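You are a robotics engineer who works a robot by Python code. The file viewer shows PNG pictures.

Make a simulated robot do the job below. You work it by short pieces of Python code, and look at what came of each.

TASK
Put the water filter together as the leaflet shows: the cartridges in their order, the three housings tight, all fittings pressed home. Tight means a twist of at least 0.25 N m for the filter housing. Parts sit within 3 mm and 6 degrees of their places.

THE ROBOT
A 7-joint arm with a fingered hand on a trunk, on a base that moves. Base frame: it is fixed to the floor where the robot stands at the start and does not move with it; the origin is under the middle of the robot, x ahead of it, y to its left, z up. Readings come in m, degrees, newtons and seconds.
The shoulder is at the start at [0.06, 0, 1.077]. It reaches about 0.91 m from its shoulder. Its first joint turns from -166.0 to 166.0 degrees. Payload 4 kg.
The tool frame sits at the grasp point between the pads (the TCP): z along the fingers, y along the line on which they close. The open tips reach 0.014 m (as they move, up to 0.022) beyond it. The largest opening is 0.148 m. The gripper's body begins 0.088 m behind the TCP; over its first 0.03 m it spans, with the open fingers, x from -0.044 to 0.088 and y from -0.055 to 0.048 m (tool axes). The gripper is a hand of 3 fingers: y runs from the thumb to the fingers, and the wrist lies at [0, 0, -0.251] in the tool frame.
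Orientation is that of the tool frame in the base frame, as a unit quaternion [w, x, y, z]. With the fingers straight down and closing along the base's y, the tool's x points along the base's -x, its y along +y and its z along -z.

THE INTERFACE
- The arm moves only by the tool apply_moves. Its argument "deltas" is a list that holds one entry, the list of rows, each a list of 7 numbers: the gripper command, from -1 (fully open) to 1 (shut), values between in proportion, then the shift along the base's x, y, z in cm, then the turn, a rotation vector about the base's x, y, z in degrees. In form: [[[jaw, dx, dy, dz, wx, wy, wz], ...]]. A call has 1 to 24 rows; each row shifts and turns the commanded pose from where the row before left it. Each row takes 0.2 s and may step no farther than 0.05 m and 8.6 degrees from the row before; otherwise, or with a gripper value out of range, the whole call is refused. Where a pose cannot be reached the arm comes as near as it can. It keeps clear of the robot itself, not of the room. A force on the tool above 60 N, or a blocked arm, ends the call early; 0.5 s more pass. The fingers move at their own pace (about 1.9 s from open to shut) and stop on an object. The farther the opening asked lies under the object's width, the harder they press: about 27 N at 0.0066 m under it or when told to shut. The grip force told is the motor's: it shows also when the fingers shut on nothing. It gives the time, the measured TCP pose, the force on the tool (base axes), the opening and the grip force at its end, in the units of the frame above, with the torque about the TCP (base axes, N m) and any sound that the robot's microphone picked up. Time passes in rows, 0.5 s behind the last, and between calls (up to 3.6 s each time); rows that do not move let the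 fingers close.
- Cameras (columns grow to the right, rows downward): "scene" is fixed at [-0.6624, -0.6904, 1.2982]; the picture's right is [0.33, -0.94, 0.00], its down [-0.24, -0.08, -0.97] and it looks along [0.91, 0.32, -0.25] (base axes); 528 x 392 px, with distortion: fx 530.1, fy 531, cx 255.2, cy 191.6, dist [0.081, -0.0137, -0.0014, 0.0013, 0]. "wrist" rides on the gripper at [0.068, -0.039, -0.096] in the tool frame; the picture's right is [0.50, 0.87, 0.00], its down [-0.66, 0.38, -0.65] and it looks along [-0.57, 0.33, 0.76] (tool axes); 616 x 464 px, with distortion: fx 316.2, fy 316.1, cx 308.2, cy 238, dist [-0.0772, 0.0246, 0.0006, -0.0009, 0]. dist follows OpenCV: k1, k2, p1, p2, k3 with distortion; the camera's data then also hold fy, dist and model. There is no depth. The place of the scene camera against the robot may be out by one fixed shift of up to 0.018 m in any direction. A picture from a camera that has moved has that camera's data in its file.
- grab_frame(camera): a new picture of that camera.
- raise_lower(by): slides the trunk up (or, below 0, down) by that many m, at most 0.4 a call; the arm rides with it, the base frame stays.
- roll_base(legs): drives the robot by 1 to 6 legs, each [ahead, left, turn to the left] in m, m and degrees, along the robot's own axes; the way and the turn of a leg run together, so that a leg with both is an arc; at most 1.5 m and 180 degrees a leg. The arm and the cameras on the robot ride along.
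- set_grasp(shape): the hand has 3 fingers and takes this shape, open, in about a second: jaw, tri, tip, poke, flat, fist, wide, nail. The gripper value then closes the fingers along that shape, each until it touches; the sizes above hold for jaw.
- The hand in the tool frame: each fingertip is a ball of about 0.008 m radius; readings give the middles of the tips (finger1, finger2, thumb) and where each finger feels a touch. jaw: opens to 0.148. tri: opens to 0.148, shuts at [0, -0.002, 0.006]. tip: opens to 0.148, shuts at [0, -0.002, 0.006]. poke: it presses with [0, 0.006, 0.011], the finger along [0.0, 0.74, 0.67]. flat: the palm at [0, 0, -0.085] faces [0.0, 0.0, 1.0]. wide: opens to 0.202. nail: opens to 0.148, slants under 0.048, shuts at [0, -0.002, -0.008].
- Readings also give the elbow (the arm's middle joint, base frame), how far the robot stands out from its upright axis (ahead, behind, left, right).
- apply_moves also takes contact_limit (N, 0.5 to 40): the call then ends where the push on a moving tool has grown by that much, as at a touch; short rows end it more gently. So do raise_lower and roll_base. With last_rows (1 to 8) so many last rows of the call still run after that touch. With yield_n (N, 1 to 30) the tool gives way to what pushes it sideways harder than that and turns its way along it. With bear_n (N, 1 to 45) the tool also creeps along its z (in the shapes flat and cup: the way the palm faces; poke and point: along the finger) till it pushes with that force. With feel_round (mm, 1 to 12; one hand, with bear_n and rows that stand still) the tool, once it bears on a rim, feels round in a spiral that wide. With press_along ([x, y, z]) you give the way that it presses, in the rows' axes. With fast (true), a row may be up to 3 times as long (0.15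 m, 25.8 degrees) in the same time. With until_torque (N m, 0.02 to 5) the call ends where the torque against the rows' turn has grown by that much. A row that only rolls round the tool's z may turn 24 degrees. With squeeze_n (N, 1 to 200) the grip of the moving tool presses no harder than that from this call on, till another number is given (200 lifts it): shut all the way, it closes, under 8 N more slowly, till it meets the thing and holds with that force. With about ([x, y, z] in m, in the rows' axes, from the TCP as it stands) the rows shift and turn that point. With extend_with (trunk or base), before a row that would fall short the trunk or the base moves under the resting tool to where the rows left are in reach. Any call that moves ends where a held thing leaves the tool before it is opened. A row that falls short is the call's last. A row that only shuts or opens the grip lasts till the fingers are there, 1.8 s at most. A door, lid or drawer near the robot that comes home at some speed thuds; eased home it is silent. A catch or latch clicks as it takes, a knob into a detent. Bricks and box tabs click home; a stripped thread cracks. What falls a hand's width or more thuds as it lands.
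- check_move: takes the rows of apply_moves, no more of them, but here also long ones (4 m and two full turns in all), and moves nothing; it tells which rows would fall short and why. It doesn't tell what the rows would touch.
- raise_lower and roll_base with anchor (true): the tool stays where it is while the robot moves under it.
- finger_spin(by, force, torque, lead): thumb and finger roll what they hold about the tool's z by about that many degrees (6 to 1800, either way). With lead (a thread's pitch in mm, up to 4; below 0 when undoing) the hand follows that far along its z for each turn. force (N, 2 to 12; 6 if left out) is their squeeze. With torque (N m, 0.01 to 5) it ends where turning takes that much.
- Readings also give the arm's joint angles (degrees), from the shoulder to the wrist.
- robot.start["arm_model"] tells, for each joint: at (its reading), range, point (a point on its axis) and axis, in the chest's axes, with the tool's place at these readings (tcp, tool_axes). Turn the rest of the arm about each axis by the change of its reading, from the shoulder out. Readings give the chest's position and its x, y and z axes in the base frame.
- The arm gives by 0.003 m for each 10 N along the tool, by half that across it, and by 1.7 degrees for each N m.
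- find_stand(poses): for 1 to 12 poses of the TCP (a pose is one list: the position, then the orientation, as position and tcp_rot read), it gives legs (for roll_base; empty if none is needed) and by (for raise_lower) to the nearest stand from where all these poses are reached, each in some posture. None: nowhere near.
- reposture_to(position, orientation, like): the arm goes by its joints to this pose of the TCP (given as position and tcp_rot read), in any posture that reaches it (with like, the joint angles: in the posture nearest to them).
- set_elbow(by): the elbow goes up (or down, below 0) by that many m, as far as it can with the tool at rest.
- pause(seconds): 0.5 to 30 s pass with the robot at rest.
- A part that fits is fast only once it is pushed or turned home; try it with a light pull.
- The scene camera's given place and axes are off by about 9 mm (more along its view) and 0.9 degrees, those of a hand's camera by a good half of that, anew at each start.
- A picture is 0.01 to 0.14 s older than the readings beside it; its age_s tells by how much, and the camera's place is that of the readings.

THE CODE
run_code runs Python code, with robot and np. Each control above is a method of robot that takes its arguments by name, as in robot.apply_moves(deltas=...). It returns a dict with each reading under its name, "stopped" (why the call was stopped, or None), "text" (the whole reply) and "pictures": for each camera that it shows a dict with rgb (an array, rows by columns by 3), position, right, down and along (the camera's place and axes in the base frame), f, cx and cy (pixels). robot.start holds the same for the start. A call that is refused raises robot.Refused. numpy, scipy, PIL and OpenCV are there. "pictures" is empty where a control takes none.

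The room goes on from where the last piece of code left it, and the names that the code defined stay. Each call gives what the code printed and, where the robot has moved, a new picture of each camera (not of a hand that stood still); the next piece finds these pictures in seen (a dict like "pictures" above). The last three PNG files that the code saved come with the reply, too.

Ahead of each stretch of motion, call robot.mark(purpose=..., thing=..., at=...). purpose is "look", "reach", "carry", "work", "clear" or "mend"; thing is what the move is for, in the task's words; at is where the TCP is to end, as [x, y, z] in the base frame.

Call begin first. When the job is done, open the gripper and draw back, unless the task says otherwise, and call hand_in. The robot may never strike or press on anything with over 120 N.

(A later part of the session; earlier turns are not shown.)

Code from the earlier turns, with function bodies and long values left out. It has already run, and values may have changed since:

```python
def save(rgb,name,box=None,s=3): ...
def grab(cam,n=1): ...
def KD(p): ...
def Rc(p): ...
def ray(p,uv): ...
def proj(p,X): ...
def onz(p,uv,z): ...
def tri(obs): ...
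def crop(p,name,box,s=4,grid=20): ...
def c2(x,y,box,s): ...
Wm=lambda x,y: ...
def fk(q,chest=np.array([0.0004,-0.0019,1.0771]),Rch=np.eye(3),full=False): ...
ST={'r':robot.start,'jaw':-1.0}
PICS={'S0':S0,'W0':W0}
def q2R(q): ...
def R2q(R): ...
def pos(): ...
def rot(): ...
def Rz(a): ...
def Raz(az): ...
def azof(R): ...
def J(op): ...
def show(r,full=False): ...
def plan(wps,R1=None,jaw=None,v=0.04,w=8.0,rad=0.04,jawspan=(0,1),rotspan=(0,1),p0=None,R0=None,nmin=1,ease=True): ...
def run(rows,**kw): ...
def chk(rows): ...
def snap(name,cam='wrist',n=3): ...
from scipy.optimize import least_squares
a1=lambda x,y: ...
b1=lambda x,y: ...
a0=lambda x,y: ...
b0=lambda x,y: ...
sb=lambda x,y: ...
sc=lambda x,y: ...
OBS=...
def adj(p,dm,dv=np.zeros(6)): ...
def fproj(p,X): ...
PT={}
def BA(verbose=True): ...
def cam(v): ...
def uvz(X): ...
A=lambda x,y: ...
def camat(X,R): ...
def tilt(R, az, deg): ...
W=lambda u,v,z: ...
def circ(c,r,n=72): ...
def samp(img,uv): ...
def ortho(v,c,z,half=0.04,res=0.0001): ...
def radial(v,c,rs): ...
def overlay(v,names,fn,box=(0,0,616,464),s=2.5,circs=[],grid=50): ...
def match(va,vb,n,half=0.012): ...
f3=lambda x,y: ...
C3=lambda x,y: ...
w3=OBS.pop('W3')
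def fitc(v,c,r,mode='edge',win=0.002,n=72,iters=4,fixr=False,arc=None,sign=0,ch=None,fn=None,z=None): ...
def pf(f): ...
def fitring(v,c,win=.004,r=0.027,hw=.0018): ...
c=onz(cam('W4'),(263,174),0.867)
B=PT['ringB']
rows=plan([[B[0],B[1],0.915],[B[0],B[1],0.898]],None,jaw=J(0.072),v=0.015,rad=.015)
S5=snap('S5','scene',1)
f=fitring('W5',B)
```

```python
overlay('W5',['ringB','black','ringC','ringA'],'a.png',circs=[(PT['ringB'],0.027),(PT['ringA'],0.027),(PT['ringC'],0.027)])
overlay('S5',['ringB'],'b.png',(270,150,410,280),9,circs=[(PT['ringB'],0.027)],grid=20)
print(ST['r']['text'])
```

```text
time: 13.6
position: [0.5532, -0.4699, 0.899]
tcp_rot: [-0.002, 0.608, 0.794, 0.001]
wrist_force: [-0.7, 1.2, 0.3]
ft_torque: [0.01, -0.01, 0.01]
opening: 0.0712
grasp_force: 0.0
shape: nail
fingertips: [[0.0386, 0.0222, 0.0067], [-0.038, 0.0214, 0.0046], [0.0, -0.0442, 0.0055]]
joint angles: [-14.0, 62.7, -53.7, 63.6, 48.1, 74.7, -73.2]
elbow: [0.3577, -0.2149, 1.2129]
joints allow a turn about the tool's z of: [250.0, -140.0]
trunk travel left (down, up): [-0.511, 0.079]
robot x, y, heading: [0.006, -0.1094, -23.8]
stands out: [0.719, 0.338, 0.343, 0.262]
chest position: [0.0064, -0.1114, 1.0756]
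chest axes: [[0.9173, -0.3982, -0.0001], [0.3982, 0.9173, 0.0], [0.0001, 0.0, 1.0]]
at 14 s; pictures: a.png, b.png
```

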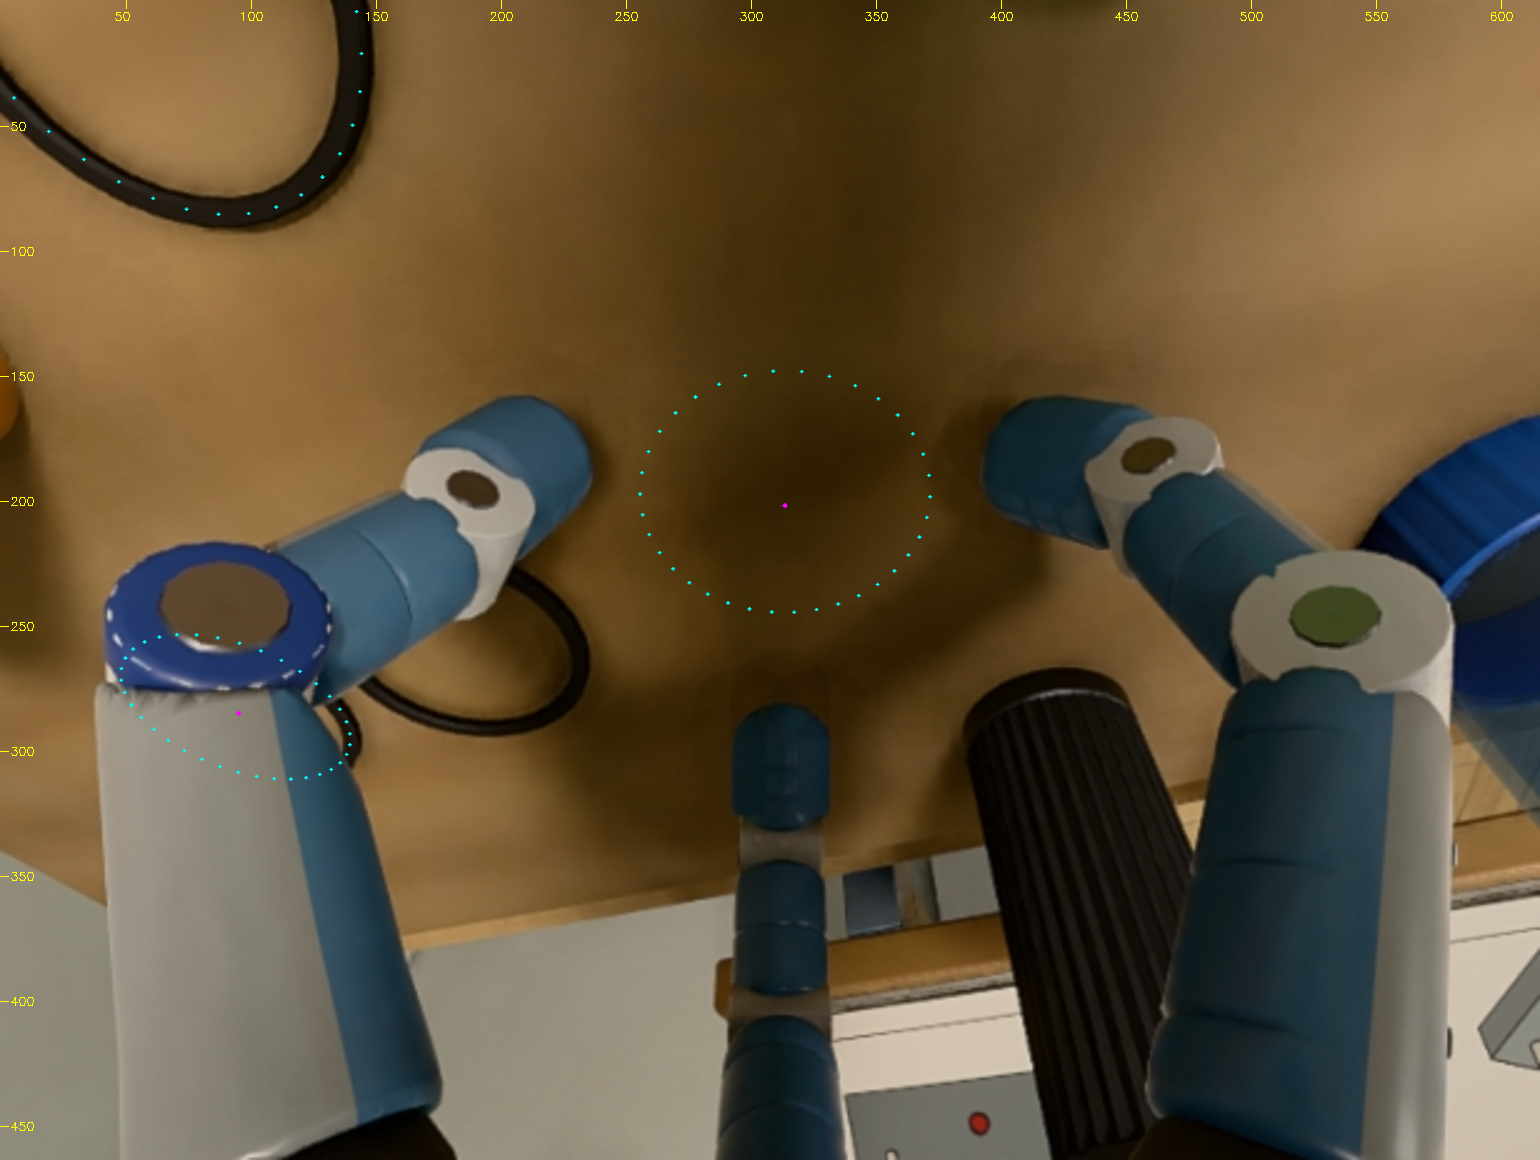

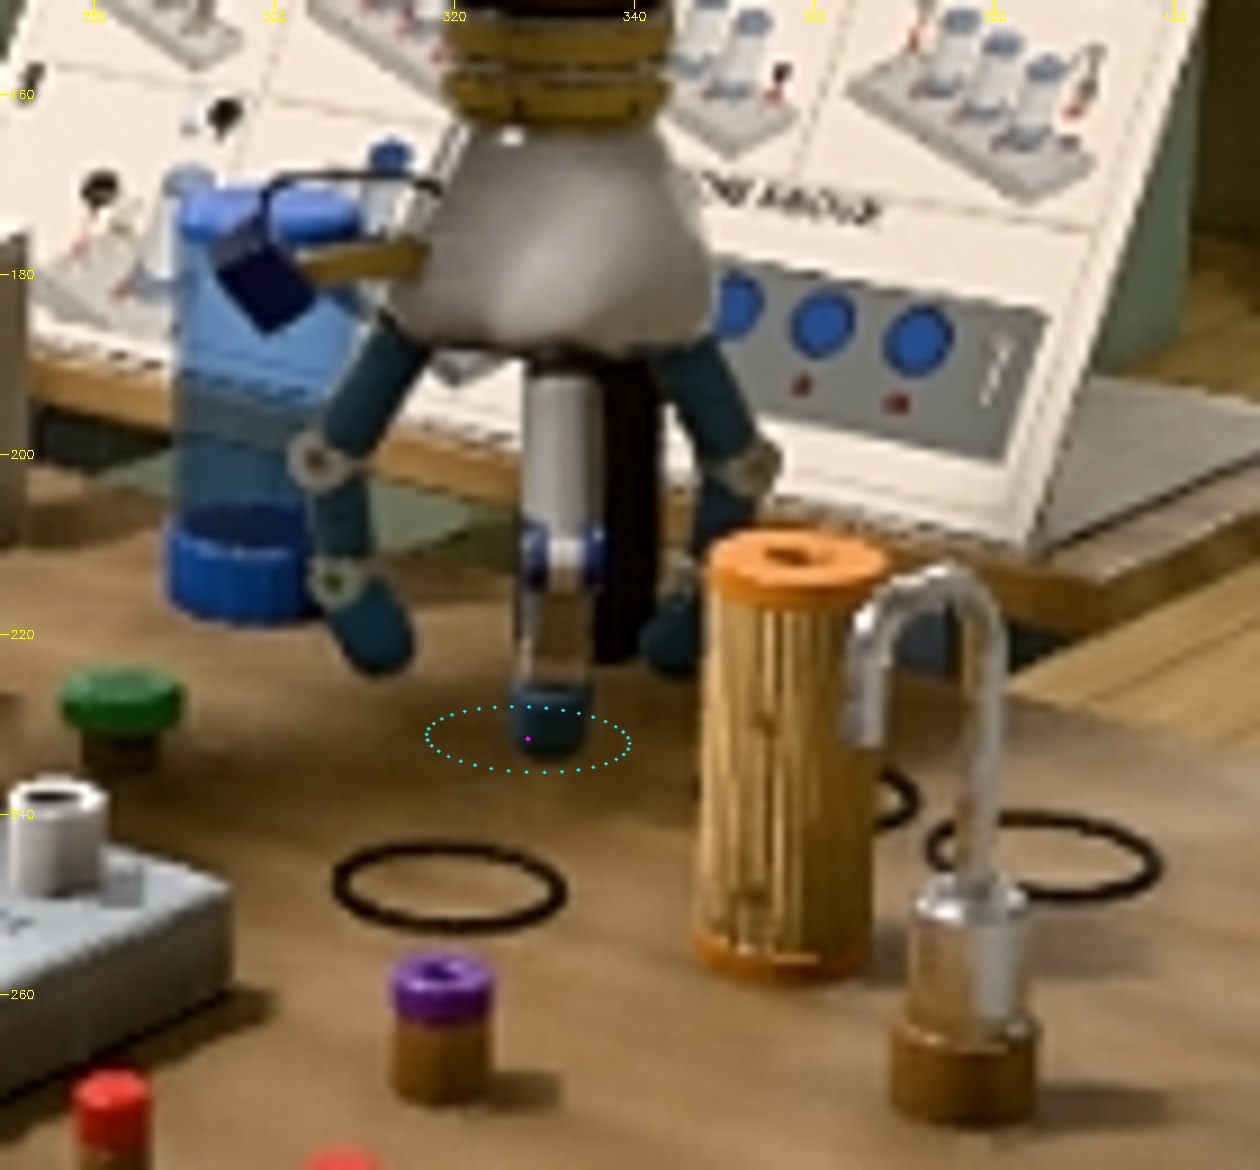

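```python
c=onz(cam('W5'),(187,259),0.8723); print(c)
a=fitc('W5',c,0.029,sign=1,win=.004); print(pf(a)); f=fitring('W5',a['c']); print(pf(f),f['w'])
fa=fitring('W5',PT['ringA']); print(pf(fa),fa['w'],PT['ringA'])
fa4=fitring('W4',PT['ringA']); print(pf(fa4),fa4['w'])
fc=fitring('S0',PT['ringC'],win=.003); print(pf(fc),PT['ringC'])
S6=grab('scene',2); print(np.abs(S6['f32']-S5['f32'])[215:260,300:400].max())
crop(S6,'a.png',(330,210,410,270),14,10)
```

```text
[ 0.531  -0.546   0.8723]
c [ 0.5288 -0.5483  0.8723] r 30.35 n 35 rms 0.19 uv [181.4 259.1]
c [ 0.5295 -0.5479  0.8723] r 27.22 n 33 rms 0.18 uv [182.8 259.3] 0.006261913208609901
c [ 0.4374 -0.4729  0.8723] r 26.79 n 19 rms 0.16 uv [56.4 -1.7] 0.004779543067331051 [ 0.4375 -0.4722  0.8723]
c [ 0.4373 -0.4726  0.8723] r 27.17 n 29 rms 0.12 uv [57.2 19.6] 0.005519960016257847
c [ 0.5038 -0.6078  0.8723] r 27.17 n 46 rms 0.95 uv [385.2 244.6] [ 0.5023 -0.6082  0.8723]
3.5
at 14 s; pictures: a.png
```

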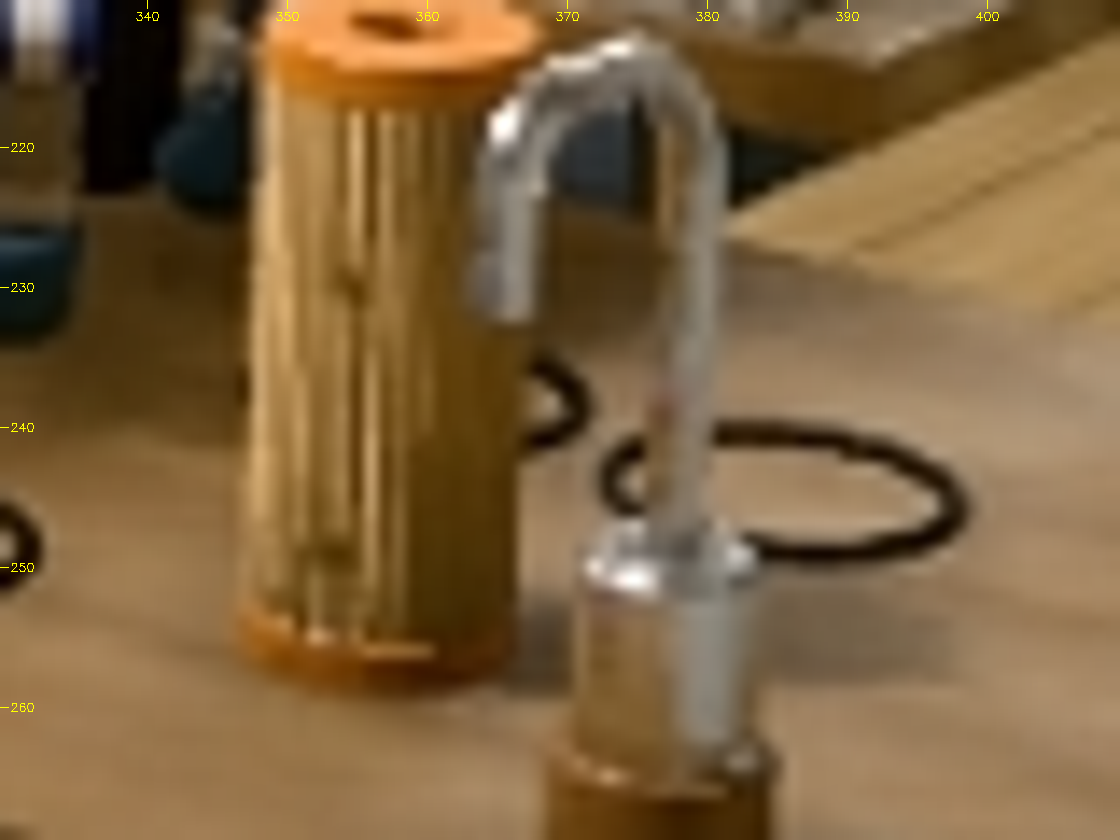

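```python
OBS['W4']['ringA']=fa4['uv']; 
B=f['c'].copy()
robot.mark(purpose='reach',thing='first O-ring',at=[float(B[0]),float(B[1]),0.884])
m=(pos()+B)/2
rows=plan([[m[0],m[1],0.925],[B[0],B[1],0.902]],Raz(-50),v=0.025,rad=.04); print(chk(rows))
r=run(rows); W6=snap('W6',n=2)
f=fitring('W6',B); print(pf(f),f['w'])
overlay('W6',['ringC'],'a.png',circs=[(B,0.027)])
```

```text
every row is in reach
t 15.2 pos [0.5294, -0.5476, 0.9] az -50.0 tilt 0.4 F [-0.3, -0.4, 0.1] T [0.01, 0.0, 0.03] op 0.0712 gf 0.0 stopped None
    fingertips: [[0.0386, 0.0222, 0.0067], [-0.038, 0.0214, 0.0046], [0.0, -0.0442, 0.0055]]
    joint angles: [-1.8, 66.9, -52.3, 50.9, 47.5, 78.7, -70.3]
    joints allow a turn about the tool's z of: [250.0, -110.0]
c [ 0.53   -0.5483  0.8723] r 27.12 n 56 rms 0.16 uv [314.4 199.9] 0.004800529925476599
at 15 s; pictures: scene, wrist, a.png
```

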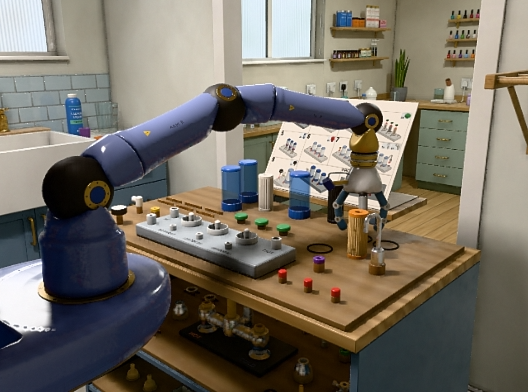

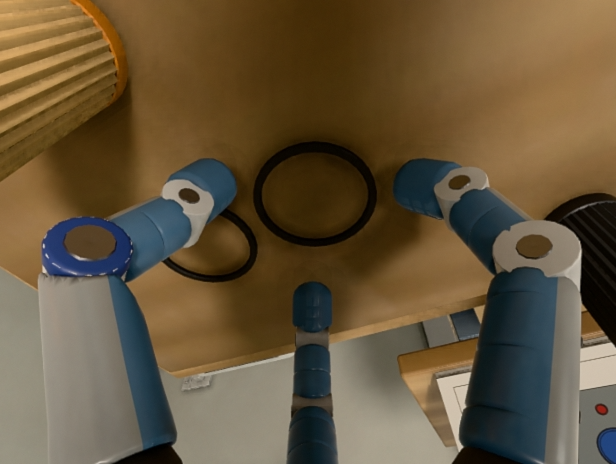

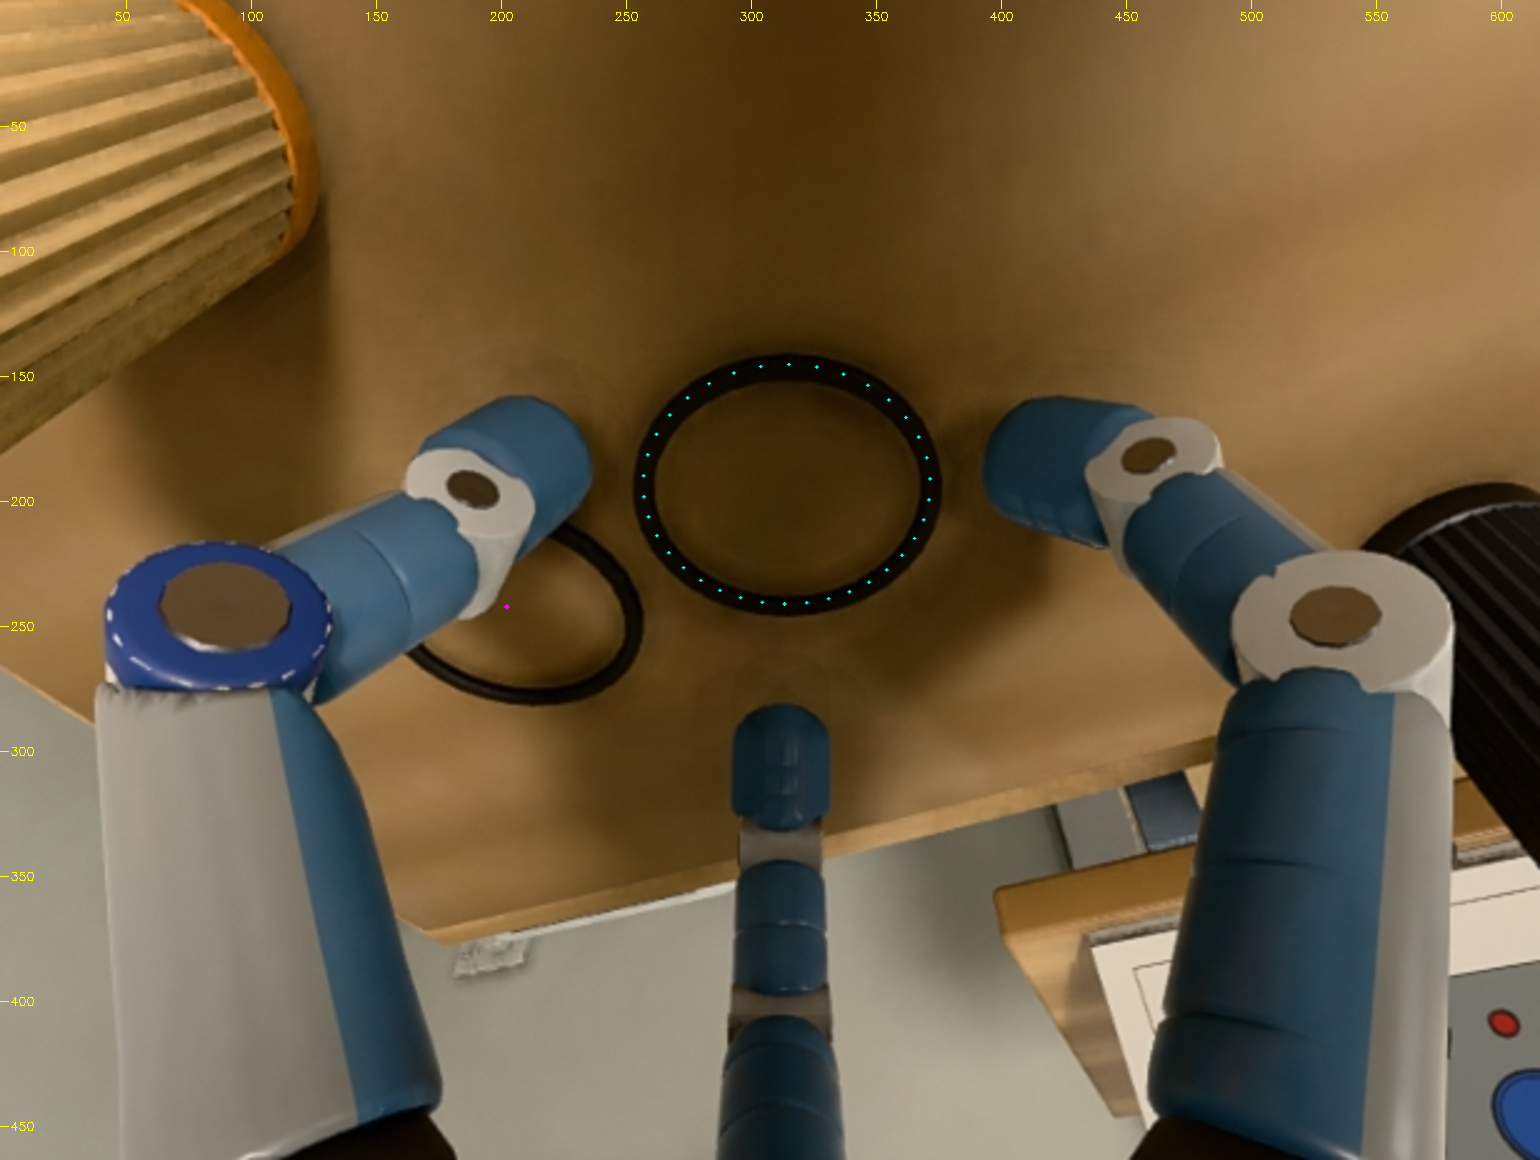

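```python
OBS['W6']={'ringB2':f['uv']}; PT['ringB2']=f['c'].copy()
def down(d,step=0.003,lim=3,jaw=None,**kw):
    n=int(np.ceil(abs(d)/step)); j=ST['jaw'] if jaw is None else jaw
    return run([[j,0,0,-d/n*100,0,0,0]]*n,contact_limit=lim,**kw)
r=down(0.026,0.0025,3)
W7=snap('W7',n=1)
f=fitring('W7',B); print(pf(f),f['w'])
```

```text
t 17.4 pos [0.5296, -0.5484, 0.8864] az -50.0 tilt 0.3 F [-0.6, -0.2, 2.4] T [0.09, 0.02, -0.02] op 0.0713 gf 0.0 stopped stopped in row 8: the force on the tool changed by as much as was asked; the commanded pose now lies on the row's line, as far along as the tool got
    fingertips: [[0.0386, 0.0222, 0.0067], [-0.038, 0.0214, 0.0046], [0.0, -0.0442, 0.0055]]
    touch: [[0.0389, 0.0217, 0.0156], -, -]
    joint angles: [-1.8, 67.6, -51.5, 51.6, 47.6, 77.3, -70.6]
    joints allow a turn about the tool's z of: [250.0, -110.0]
    stopped in row 8: the force on the tool changed by as much as was asked; the commanded pose now lies on the row's line, as far along as the tool got
c [ 0.5304 -0.5492  0.8723] r 27.32 n 53 rms 0.18 uv [314.4 216.3] 0.004964465342529412
at 17 s; pictures: scene, wrist
```

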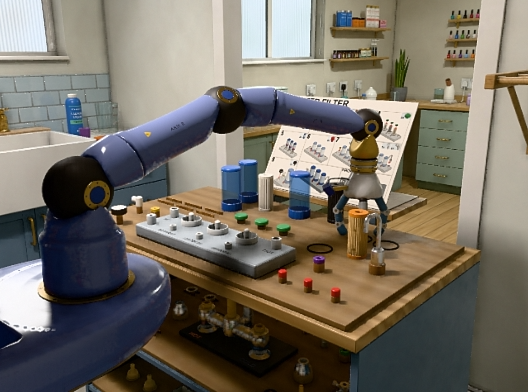

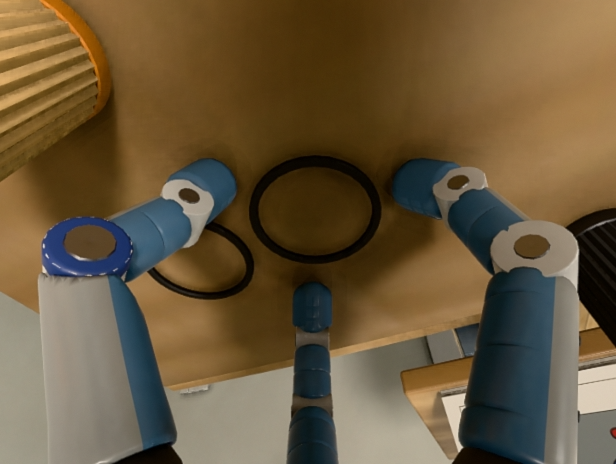

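```python
r=run([[1,0,0,0,0,0,0]]*2,squeeze_n=5,bear_n=4)
W8=snap('W8',n=1); crop(W8,'a.png',(150,110,470,360),4.5)
```

```text
t 20.7 pos [0.5294, -0.5482, 0.8849] az -50.0 tilt 0.3 F [0.4, -0.6, 0.1] T [0.03, 0.0, -0.01] op 0.0 gf 4.6 stopped None
    mean force: [0.11, -0.05, -0.03]
    fingertips: [[0.0057, 0.0031, -0.0056], [-0.0049, 0.0021, -0.0061], [-0.0011, -0.0072, -0.0073]]
    joint angles: [-1.8, 67.7, -51.3, 51.9, 47.7, 76.9, -70.8]
    joints allow a turn about the tool's z of: [250.0, -110.0]
at 21 s; pictures: scene, wrist, a.png
```

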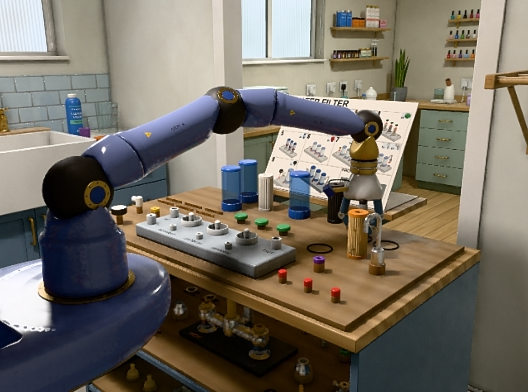

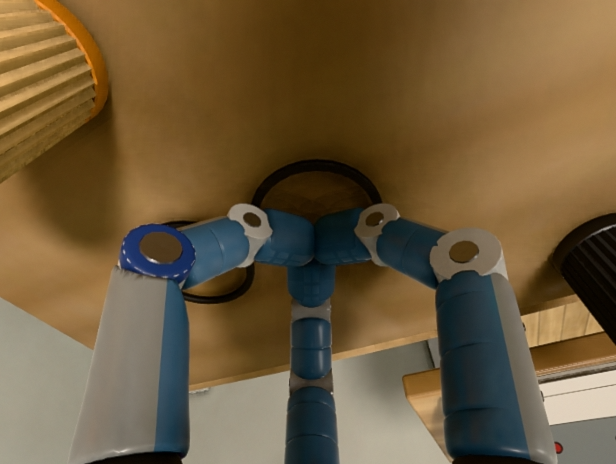

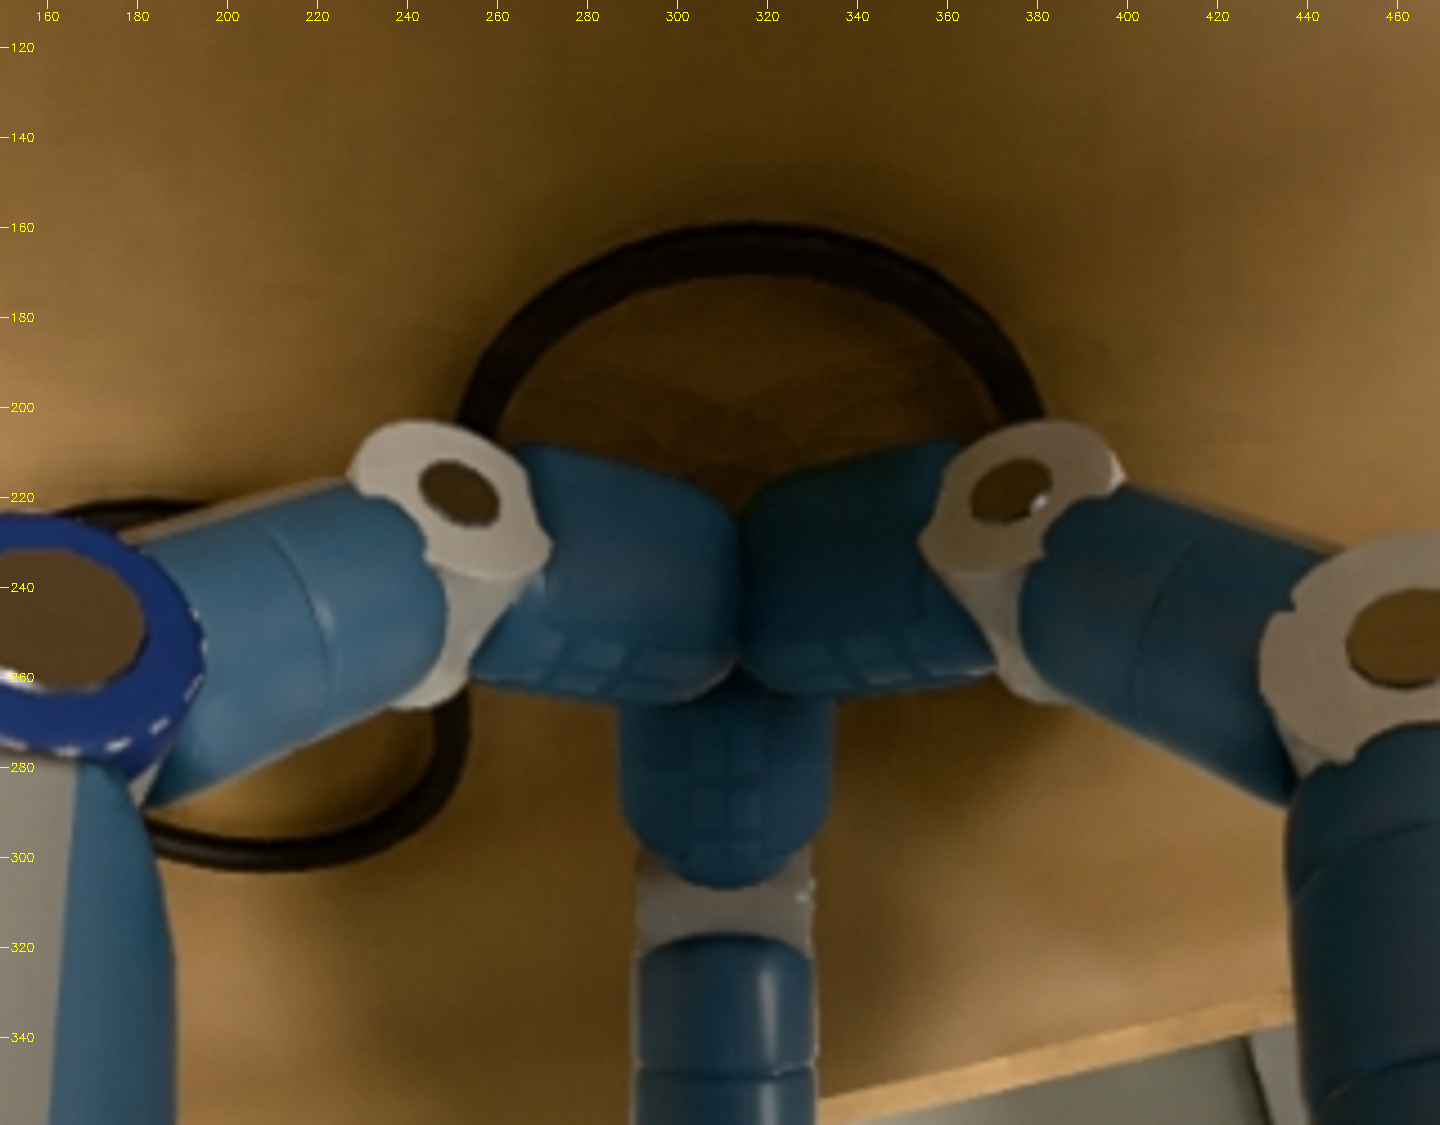

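```python
robot.mark(purpose='mend',thing='first O-ring',at=[float(B[0]),float(B[1]),0.880])
r=run([[1,0,0,0.4,0,0,0],[J(0.054),0,0,0.4,0,0,0],[J(0.054),0,0,0,0,0,0]])
W9=snap('W9',n=1); crop(W9,'a.png',(150,110,470,360),4.5)
S9=snap('S9','scene',1); crop(S9,'b.png',(320,160,410,270),10)
```

```text
t 21.6 pos [0.5296, -0.5482, 0.8929] az -50.0 tilt 0.3 F [0.7, -0.5, 0.4] T [0.02, -0.01, 0.02] op 0.0532 gf 0.1 stopped None
    fingertips: [[0.0275, 0.0169, -0.0042], [-0.0283, 0.0151, -0.0054], [0.0004, -0.0328, -0.0046]]
    joint angles: [-1.6, 67.2, -51.4, 51.3, 47.2, 77.8, -70.4]
    joints allow a turn about the tool's z of: [250.0, -110.0]
at 22 s; pictures: scene, wrist, a.png, b.png
```

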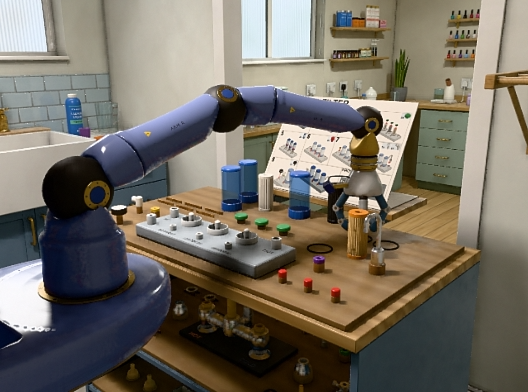

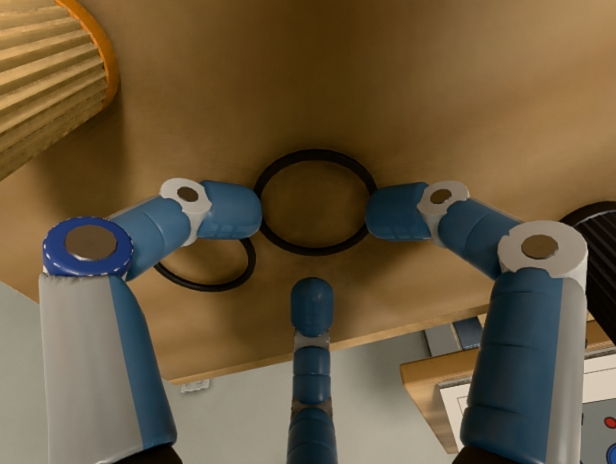

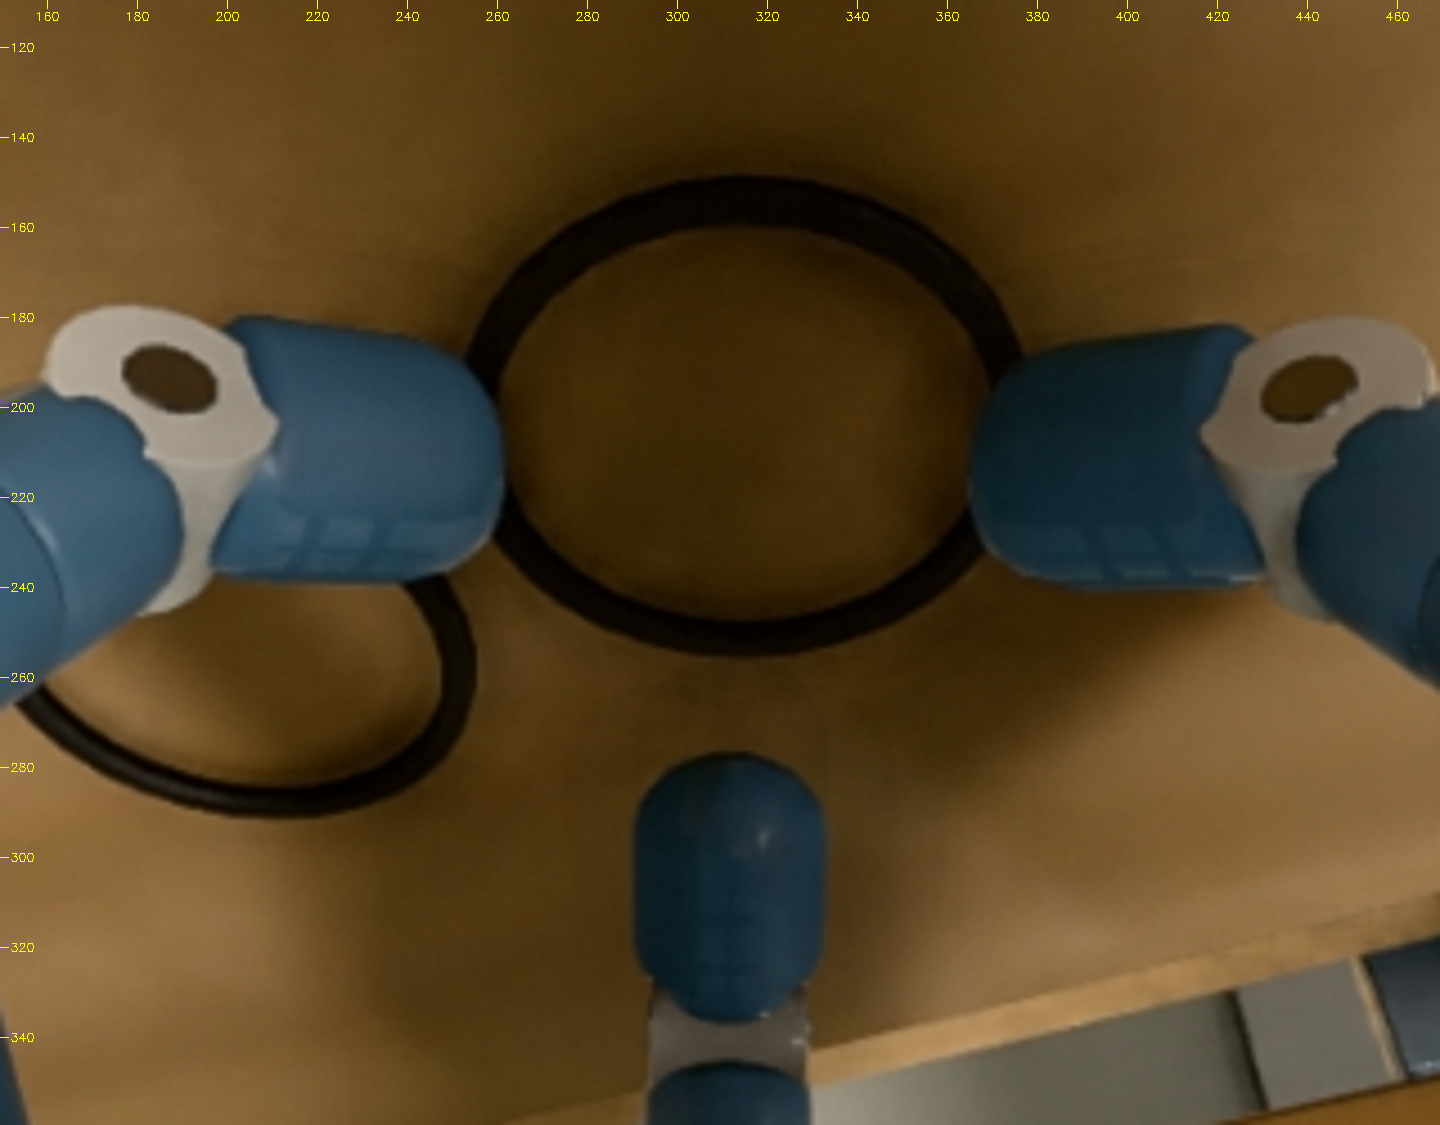

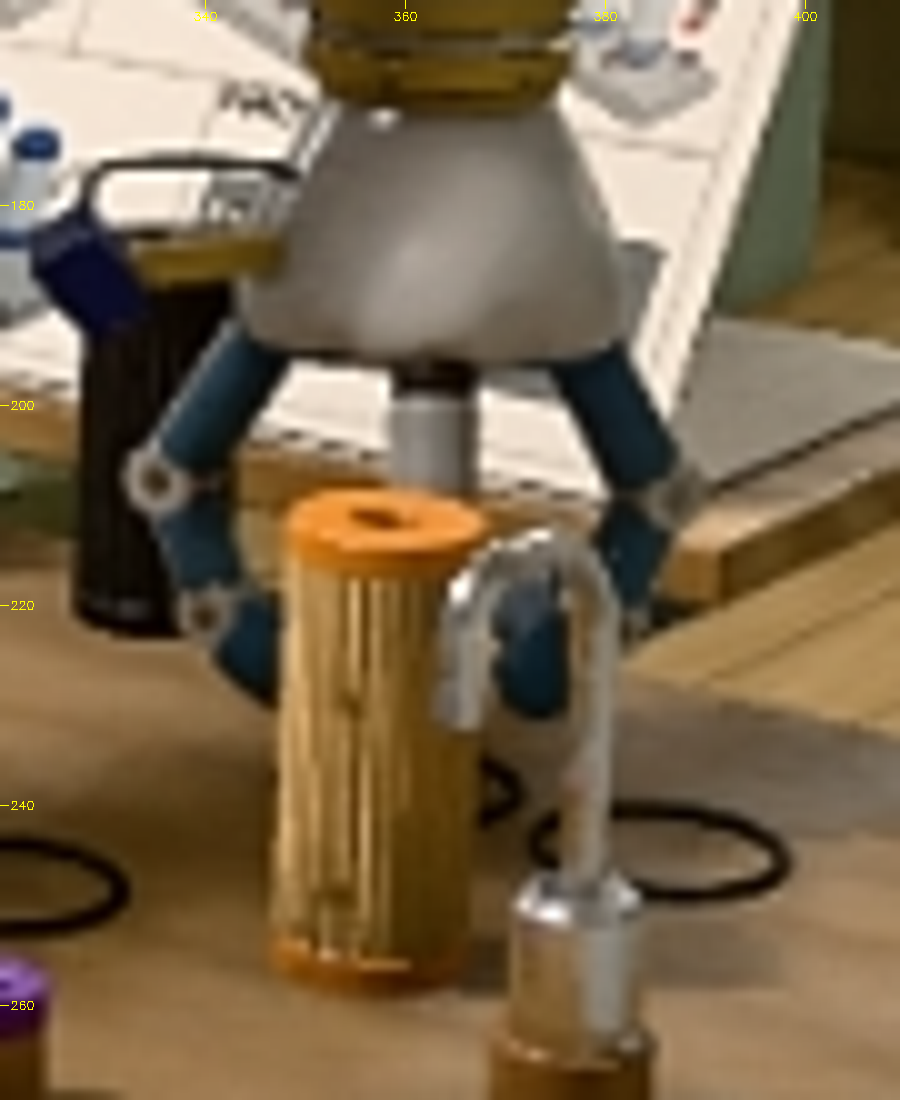

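```python
r=run([[J(0.065),0,0,0,0,0,0]])
r=down(0.02,0.0025,4)
W10=snap('W10',n=1); crop(W10,'a.png',(150,110,470,360),4.5)
```

```text
t 22.6 pos [0.5297, -0.5482, 0.8928] az -50.0 tilt 0.3 F [0.0, -0.3, 0.0] T [0.0, 0.01, 0.01] op 0.0639 gf 0.1 stopped None
    mean force: [-0.15, 0.01, -0.26]
    fingertips: [[0.0349, 0.0195, 0.0019], [-0.0349, 0.0195, 0.0015], [0.0004, -0.0392, 0.0005]]
    joint angles: [-1.6, 67.2, -51.4, 51.3, 47.3, 77.8, -70.4]
    joints allow a turn about the tool's z of: [250.0, -110.0]
t 24.4 pos [0.5281, -0.5474, 0.8836] az -50.0 tilt 0.3 F [0.3, 0.3, 2.5] T [0.06, -0.02, 0.01] op 0.0639 gf 0.1 stopped stopped in row 6: the force on the tool changed by as much as was asked; the commanded pose now lies on the row's line, as far along as the tool got
    fingertips: [[0.0349, 0.0195, 0.0019], [-0.0349, 0.0195, 0.0015], [-0.0006, -0.0395, 0.0006]]
    touch: [[0.0338, 0.0187, 0.0112], -, -]
    joint angles: [-1.7, 67.6, -50.8, 52.0, 47.3, 76.6, -70.7]
    joints allow a turn about the tool's z of: [250.0, -110.0]
    stopped in row 6: the force on the tool changed by as much as was asked; the commanded pose now lies on the row's line, as far along as the tool got
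at 24 s; pictures: scene, wrist, a.png
```

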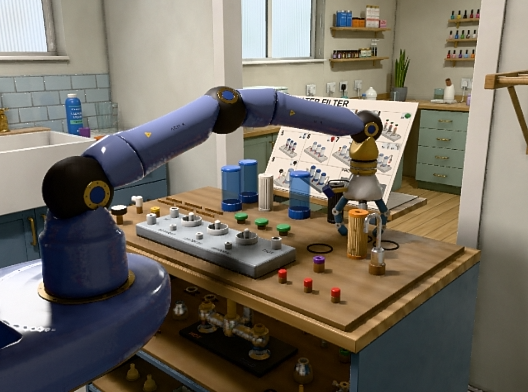

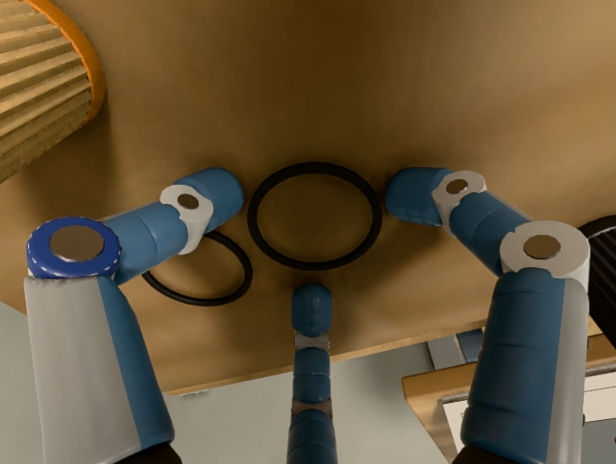

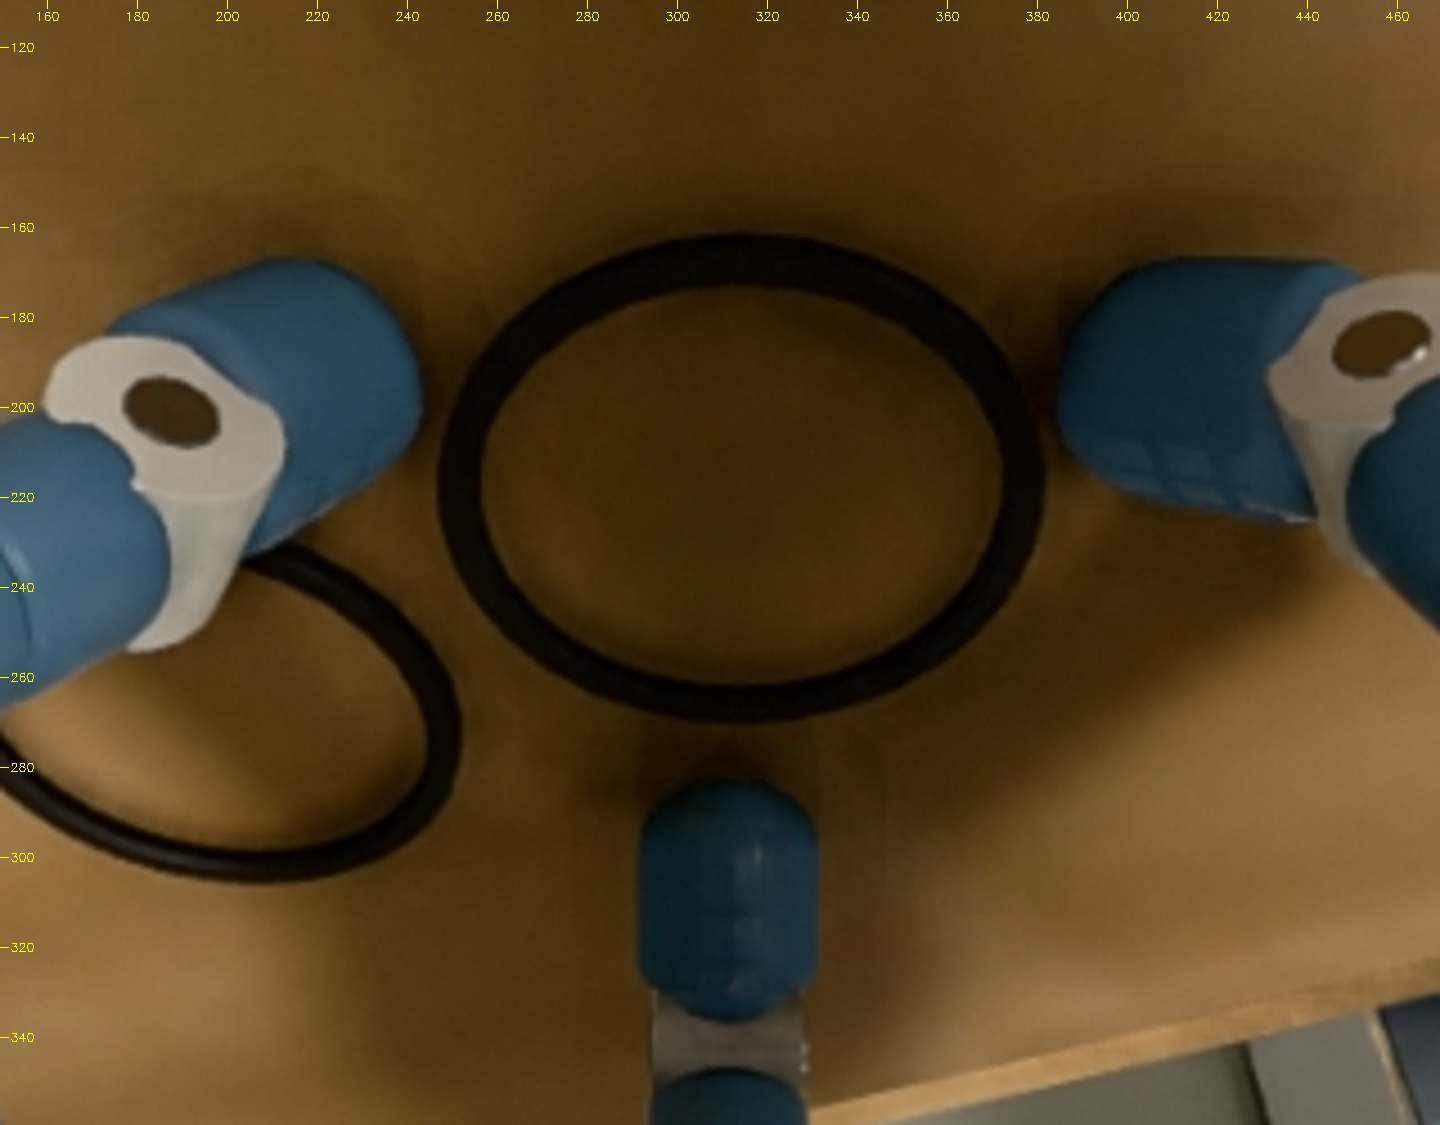

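```python
z3=[0,0,0,0,0,0]
rows=[[J(0.065)]+z3]*2+[[J(0.0615)]+z3]*3+[[J(0.058)]+z3]*3+[[J(0.0545)]+z3]*3
r=run(rows,squeeze_n=10,bear_n=7)
W11=snap('W11',n=1); crop(W11,'a.png',(150,110,470,360),4.5)
```

```text
t 26.5 pos [0.5282, -0.5482, 0.879] az -50.0 tilt 0.3 F [0.3, -0.4, -0.3] T [0.04, 0.03, -0.02] op 0.0573 gf 0.2 stopped stopped in row 7: the held thing left the tool; the commanded pose is now the measured one
    mean force: [0.3, 0.66, 3.52]
    fingertips: [[0.0331, 0.0191, -0.0024], [-0.0326, 0.0195, -0.0024], [-0.0012, -0.0397, -0.0017]]
    touch: [-, -, [0.0015, -0.0382, 0.0071]]
    joint angles: [-1.7, 67.9, -50.6, 52.2, 47.2, 76.2, -70.7]
    joints allow a turn about the tool's z of: [250.0, -110.0]
    stopped in row 7: the held thing left the tool; the commanded pose is now the measured one
at 27 s; pictures: scene, wrist, a.png
```

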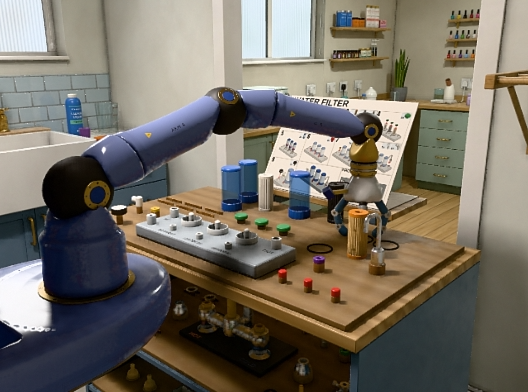

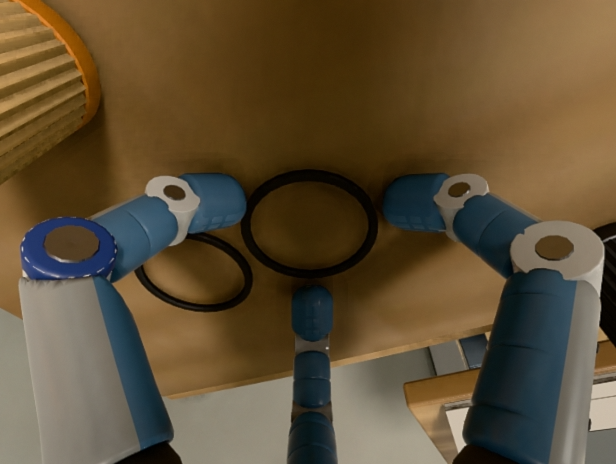

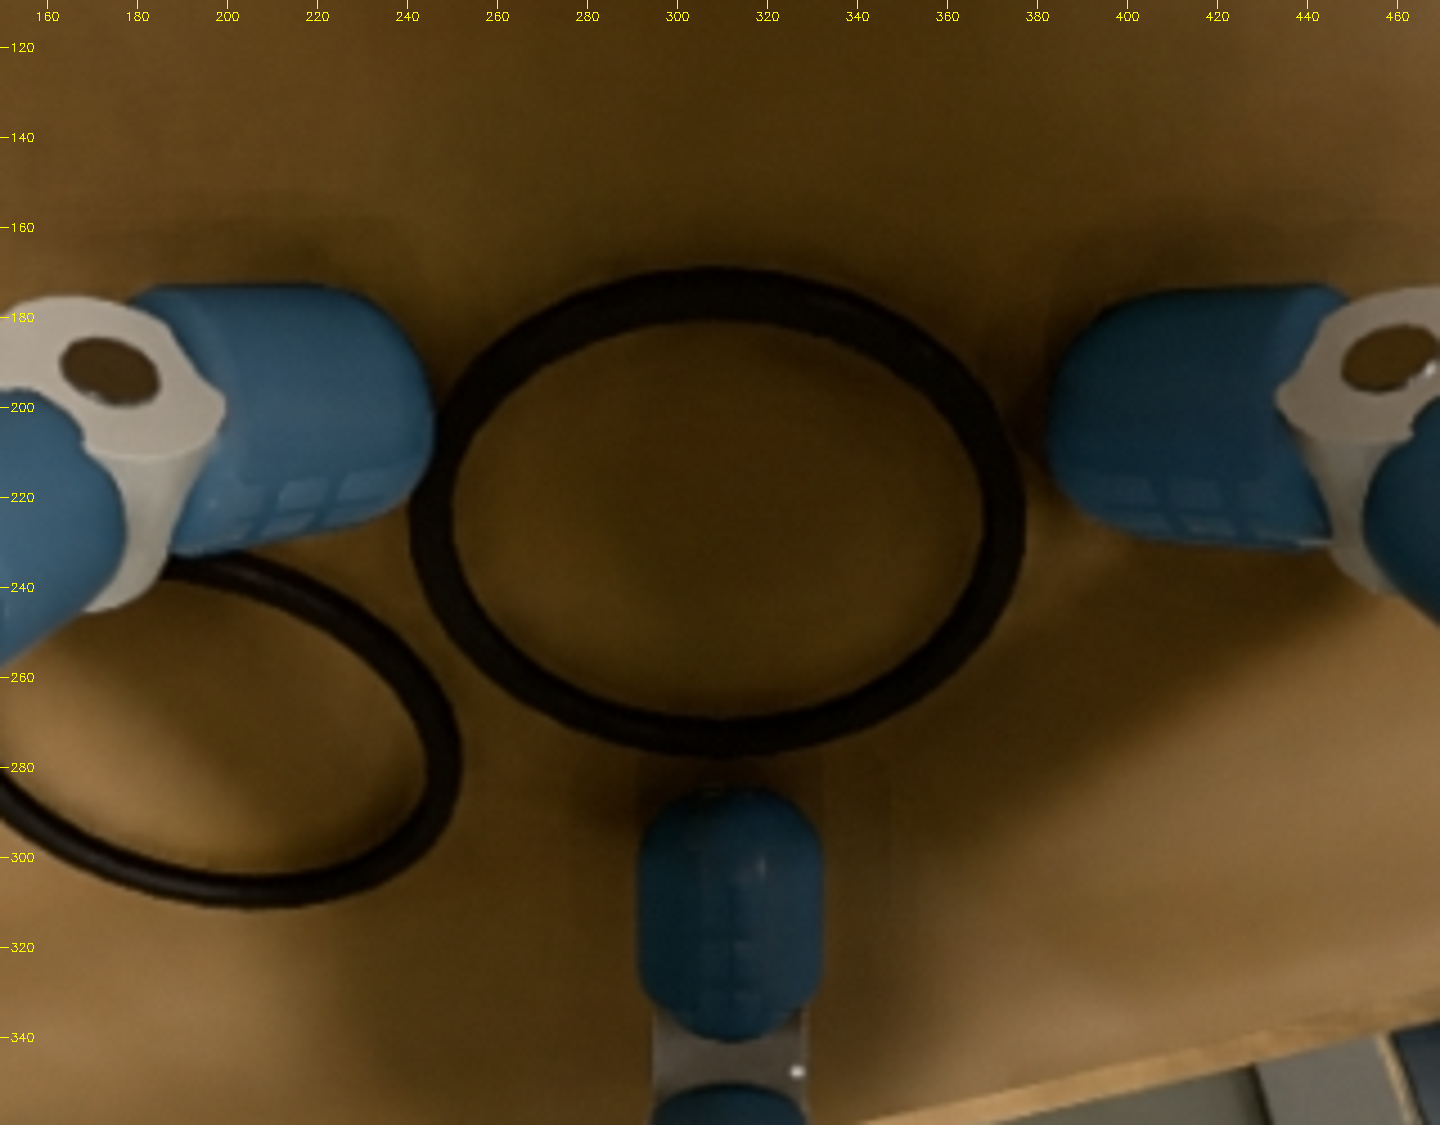

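```python
for v in ['W7','W8','W9','W10','W11']:
    f=fitring(v,B,win=.004); p=PICS[v]; loc=(f['c']-p['tcp'])@p['Rt']
    tips=np.array(p['r']['fingertips']); print(v,pf(f),'local',loc,'tip radial from ring centre',np.linalg.norm(tips[:,:2]-loc[:2],axis=1), 'tip z',p['tcp'][2]-tips[:,2])
```

```text
W7 c [ 0.5304 -0.5492  0.8723] r 27.32 n 53 rms 0.18 uv [314.4 216.3] local [-0.0009  0.0007  0.0141] tip radial from ring centre [0.045  0.0425 0.0449] tip z [0.8797 0.8818 0.8809]
W8 c [ 0.5302 -0.5486  0.8723] r 26.98 n 30 rms 0.09 uv [316.2 220.6] local [-0.0005  0.0007  0.0126] tip radial from ring centre [0.0067 0.0046 0.0079] tip z [0.8905 0.891  0.8922]
W9 c [ 0.5306 -0.5477  0.8723] r 26.87 n 46 rms 0.14 uv [314.7 208.7] local [0.0004 0.0011 0.0206] tip radial from ring centre [0.0313 0.032  0.0339] tip z [0.8971 0.8983 0.8975]
W10 c [ 0.5297 -0.5475  0.8723] r 27.18 n 50 rms 0.16 uv [313.9 223. ] local [-0.0004  0.0016  0.0113] tip radial from ring centre [0.0396 0.0389 0.0411] tip z [0.8817 0.8821 0.883 ]
W11 c [ 0.5298 -0.5503  0.8723] r 27.28 n 44 rms 0.18 uv [308.6 230.7] local [-0.0023  0.0012  0.0067] tip radial from ring centre [0.0397 0.0354 0.0409] tip z [0.8814 0.8814 0.8807]
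at 27 s; pictures: none, as the robot has not moved
```

```python
rows=[[J(0.054)]+z3]*3+[[J(0.050)]+z3]*2
r=run(rows,squeeze_n=8,bear_n=3)
W12=snap('W12',n=1); crop(W12,'a.png',(150,110,470,360),4.5)
```

```text
t 28.6 pos [0.5281, -0.5478, 0.8755] az -50.0 tilt 0.4 F [0.4, 0.0, 3.7] T [-0.01, -0.02, -0.02] op 0.0521 gf 4.6 stopped None
    mean force: [0.15, -0.01, 1.92]
    fingertips: [[0.0279, 0.0161, -0.0061], [-0.0286, 0.0172, -0.0057], [0.0005, -0.0325, -0.0063]]
    touch: [[0.025, 0.0143, 0.0], [-0.0253, 0.0145, 0.0003], [0.0011, -0.0276, 0.0003]]
    joint angles: [-1.7, 68.1, -50.3, 52.4, 47.2, 75.7, -70.7]
    joints allow a turn about the tool's z of: [250.0, -110.0]
at 29 s; pictures: scene, wrist, a.png
```

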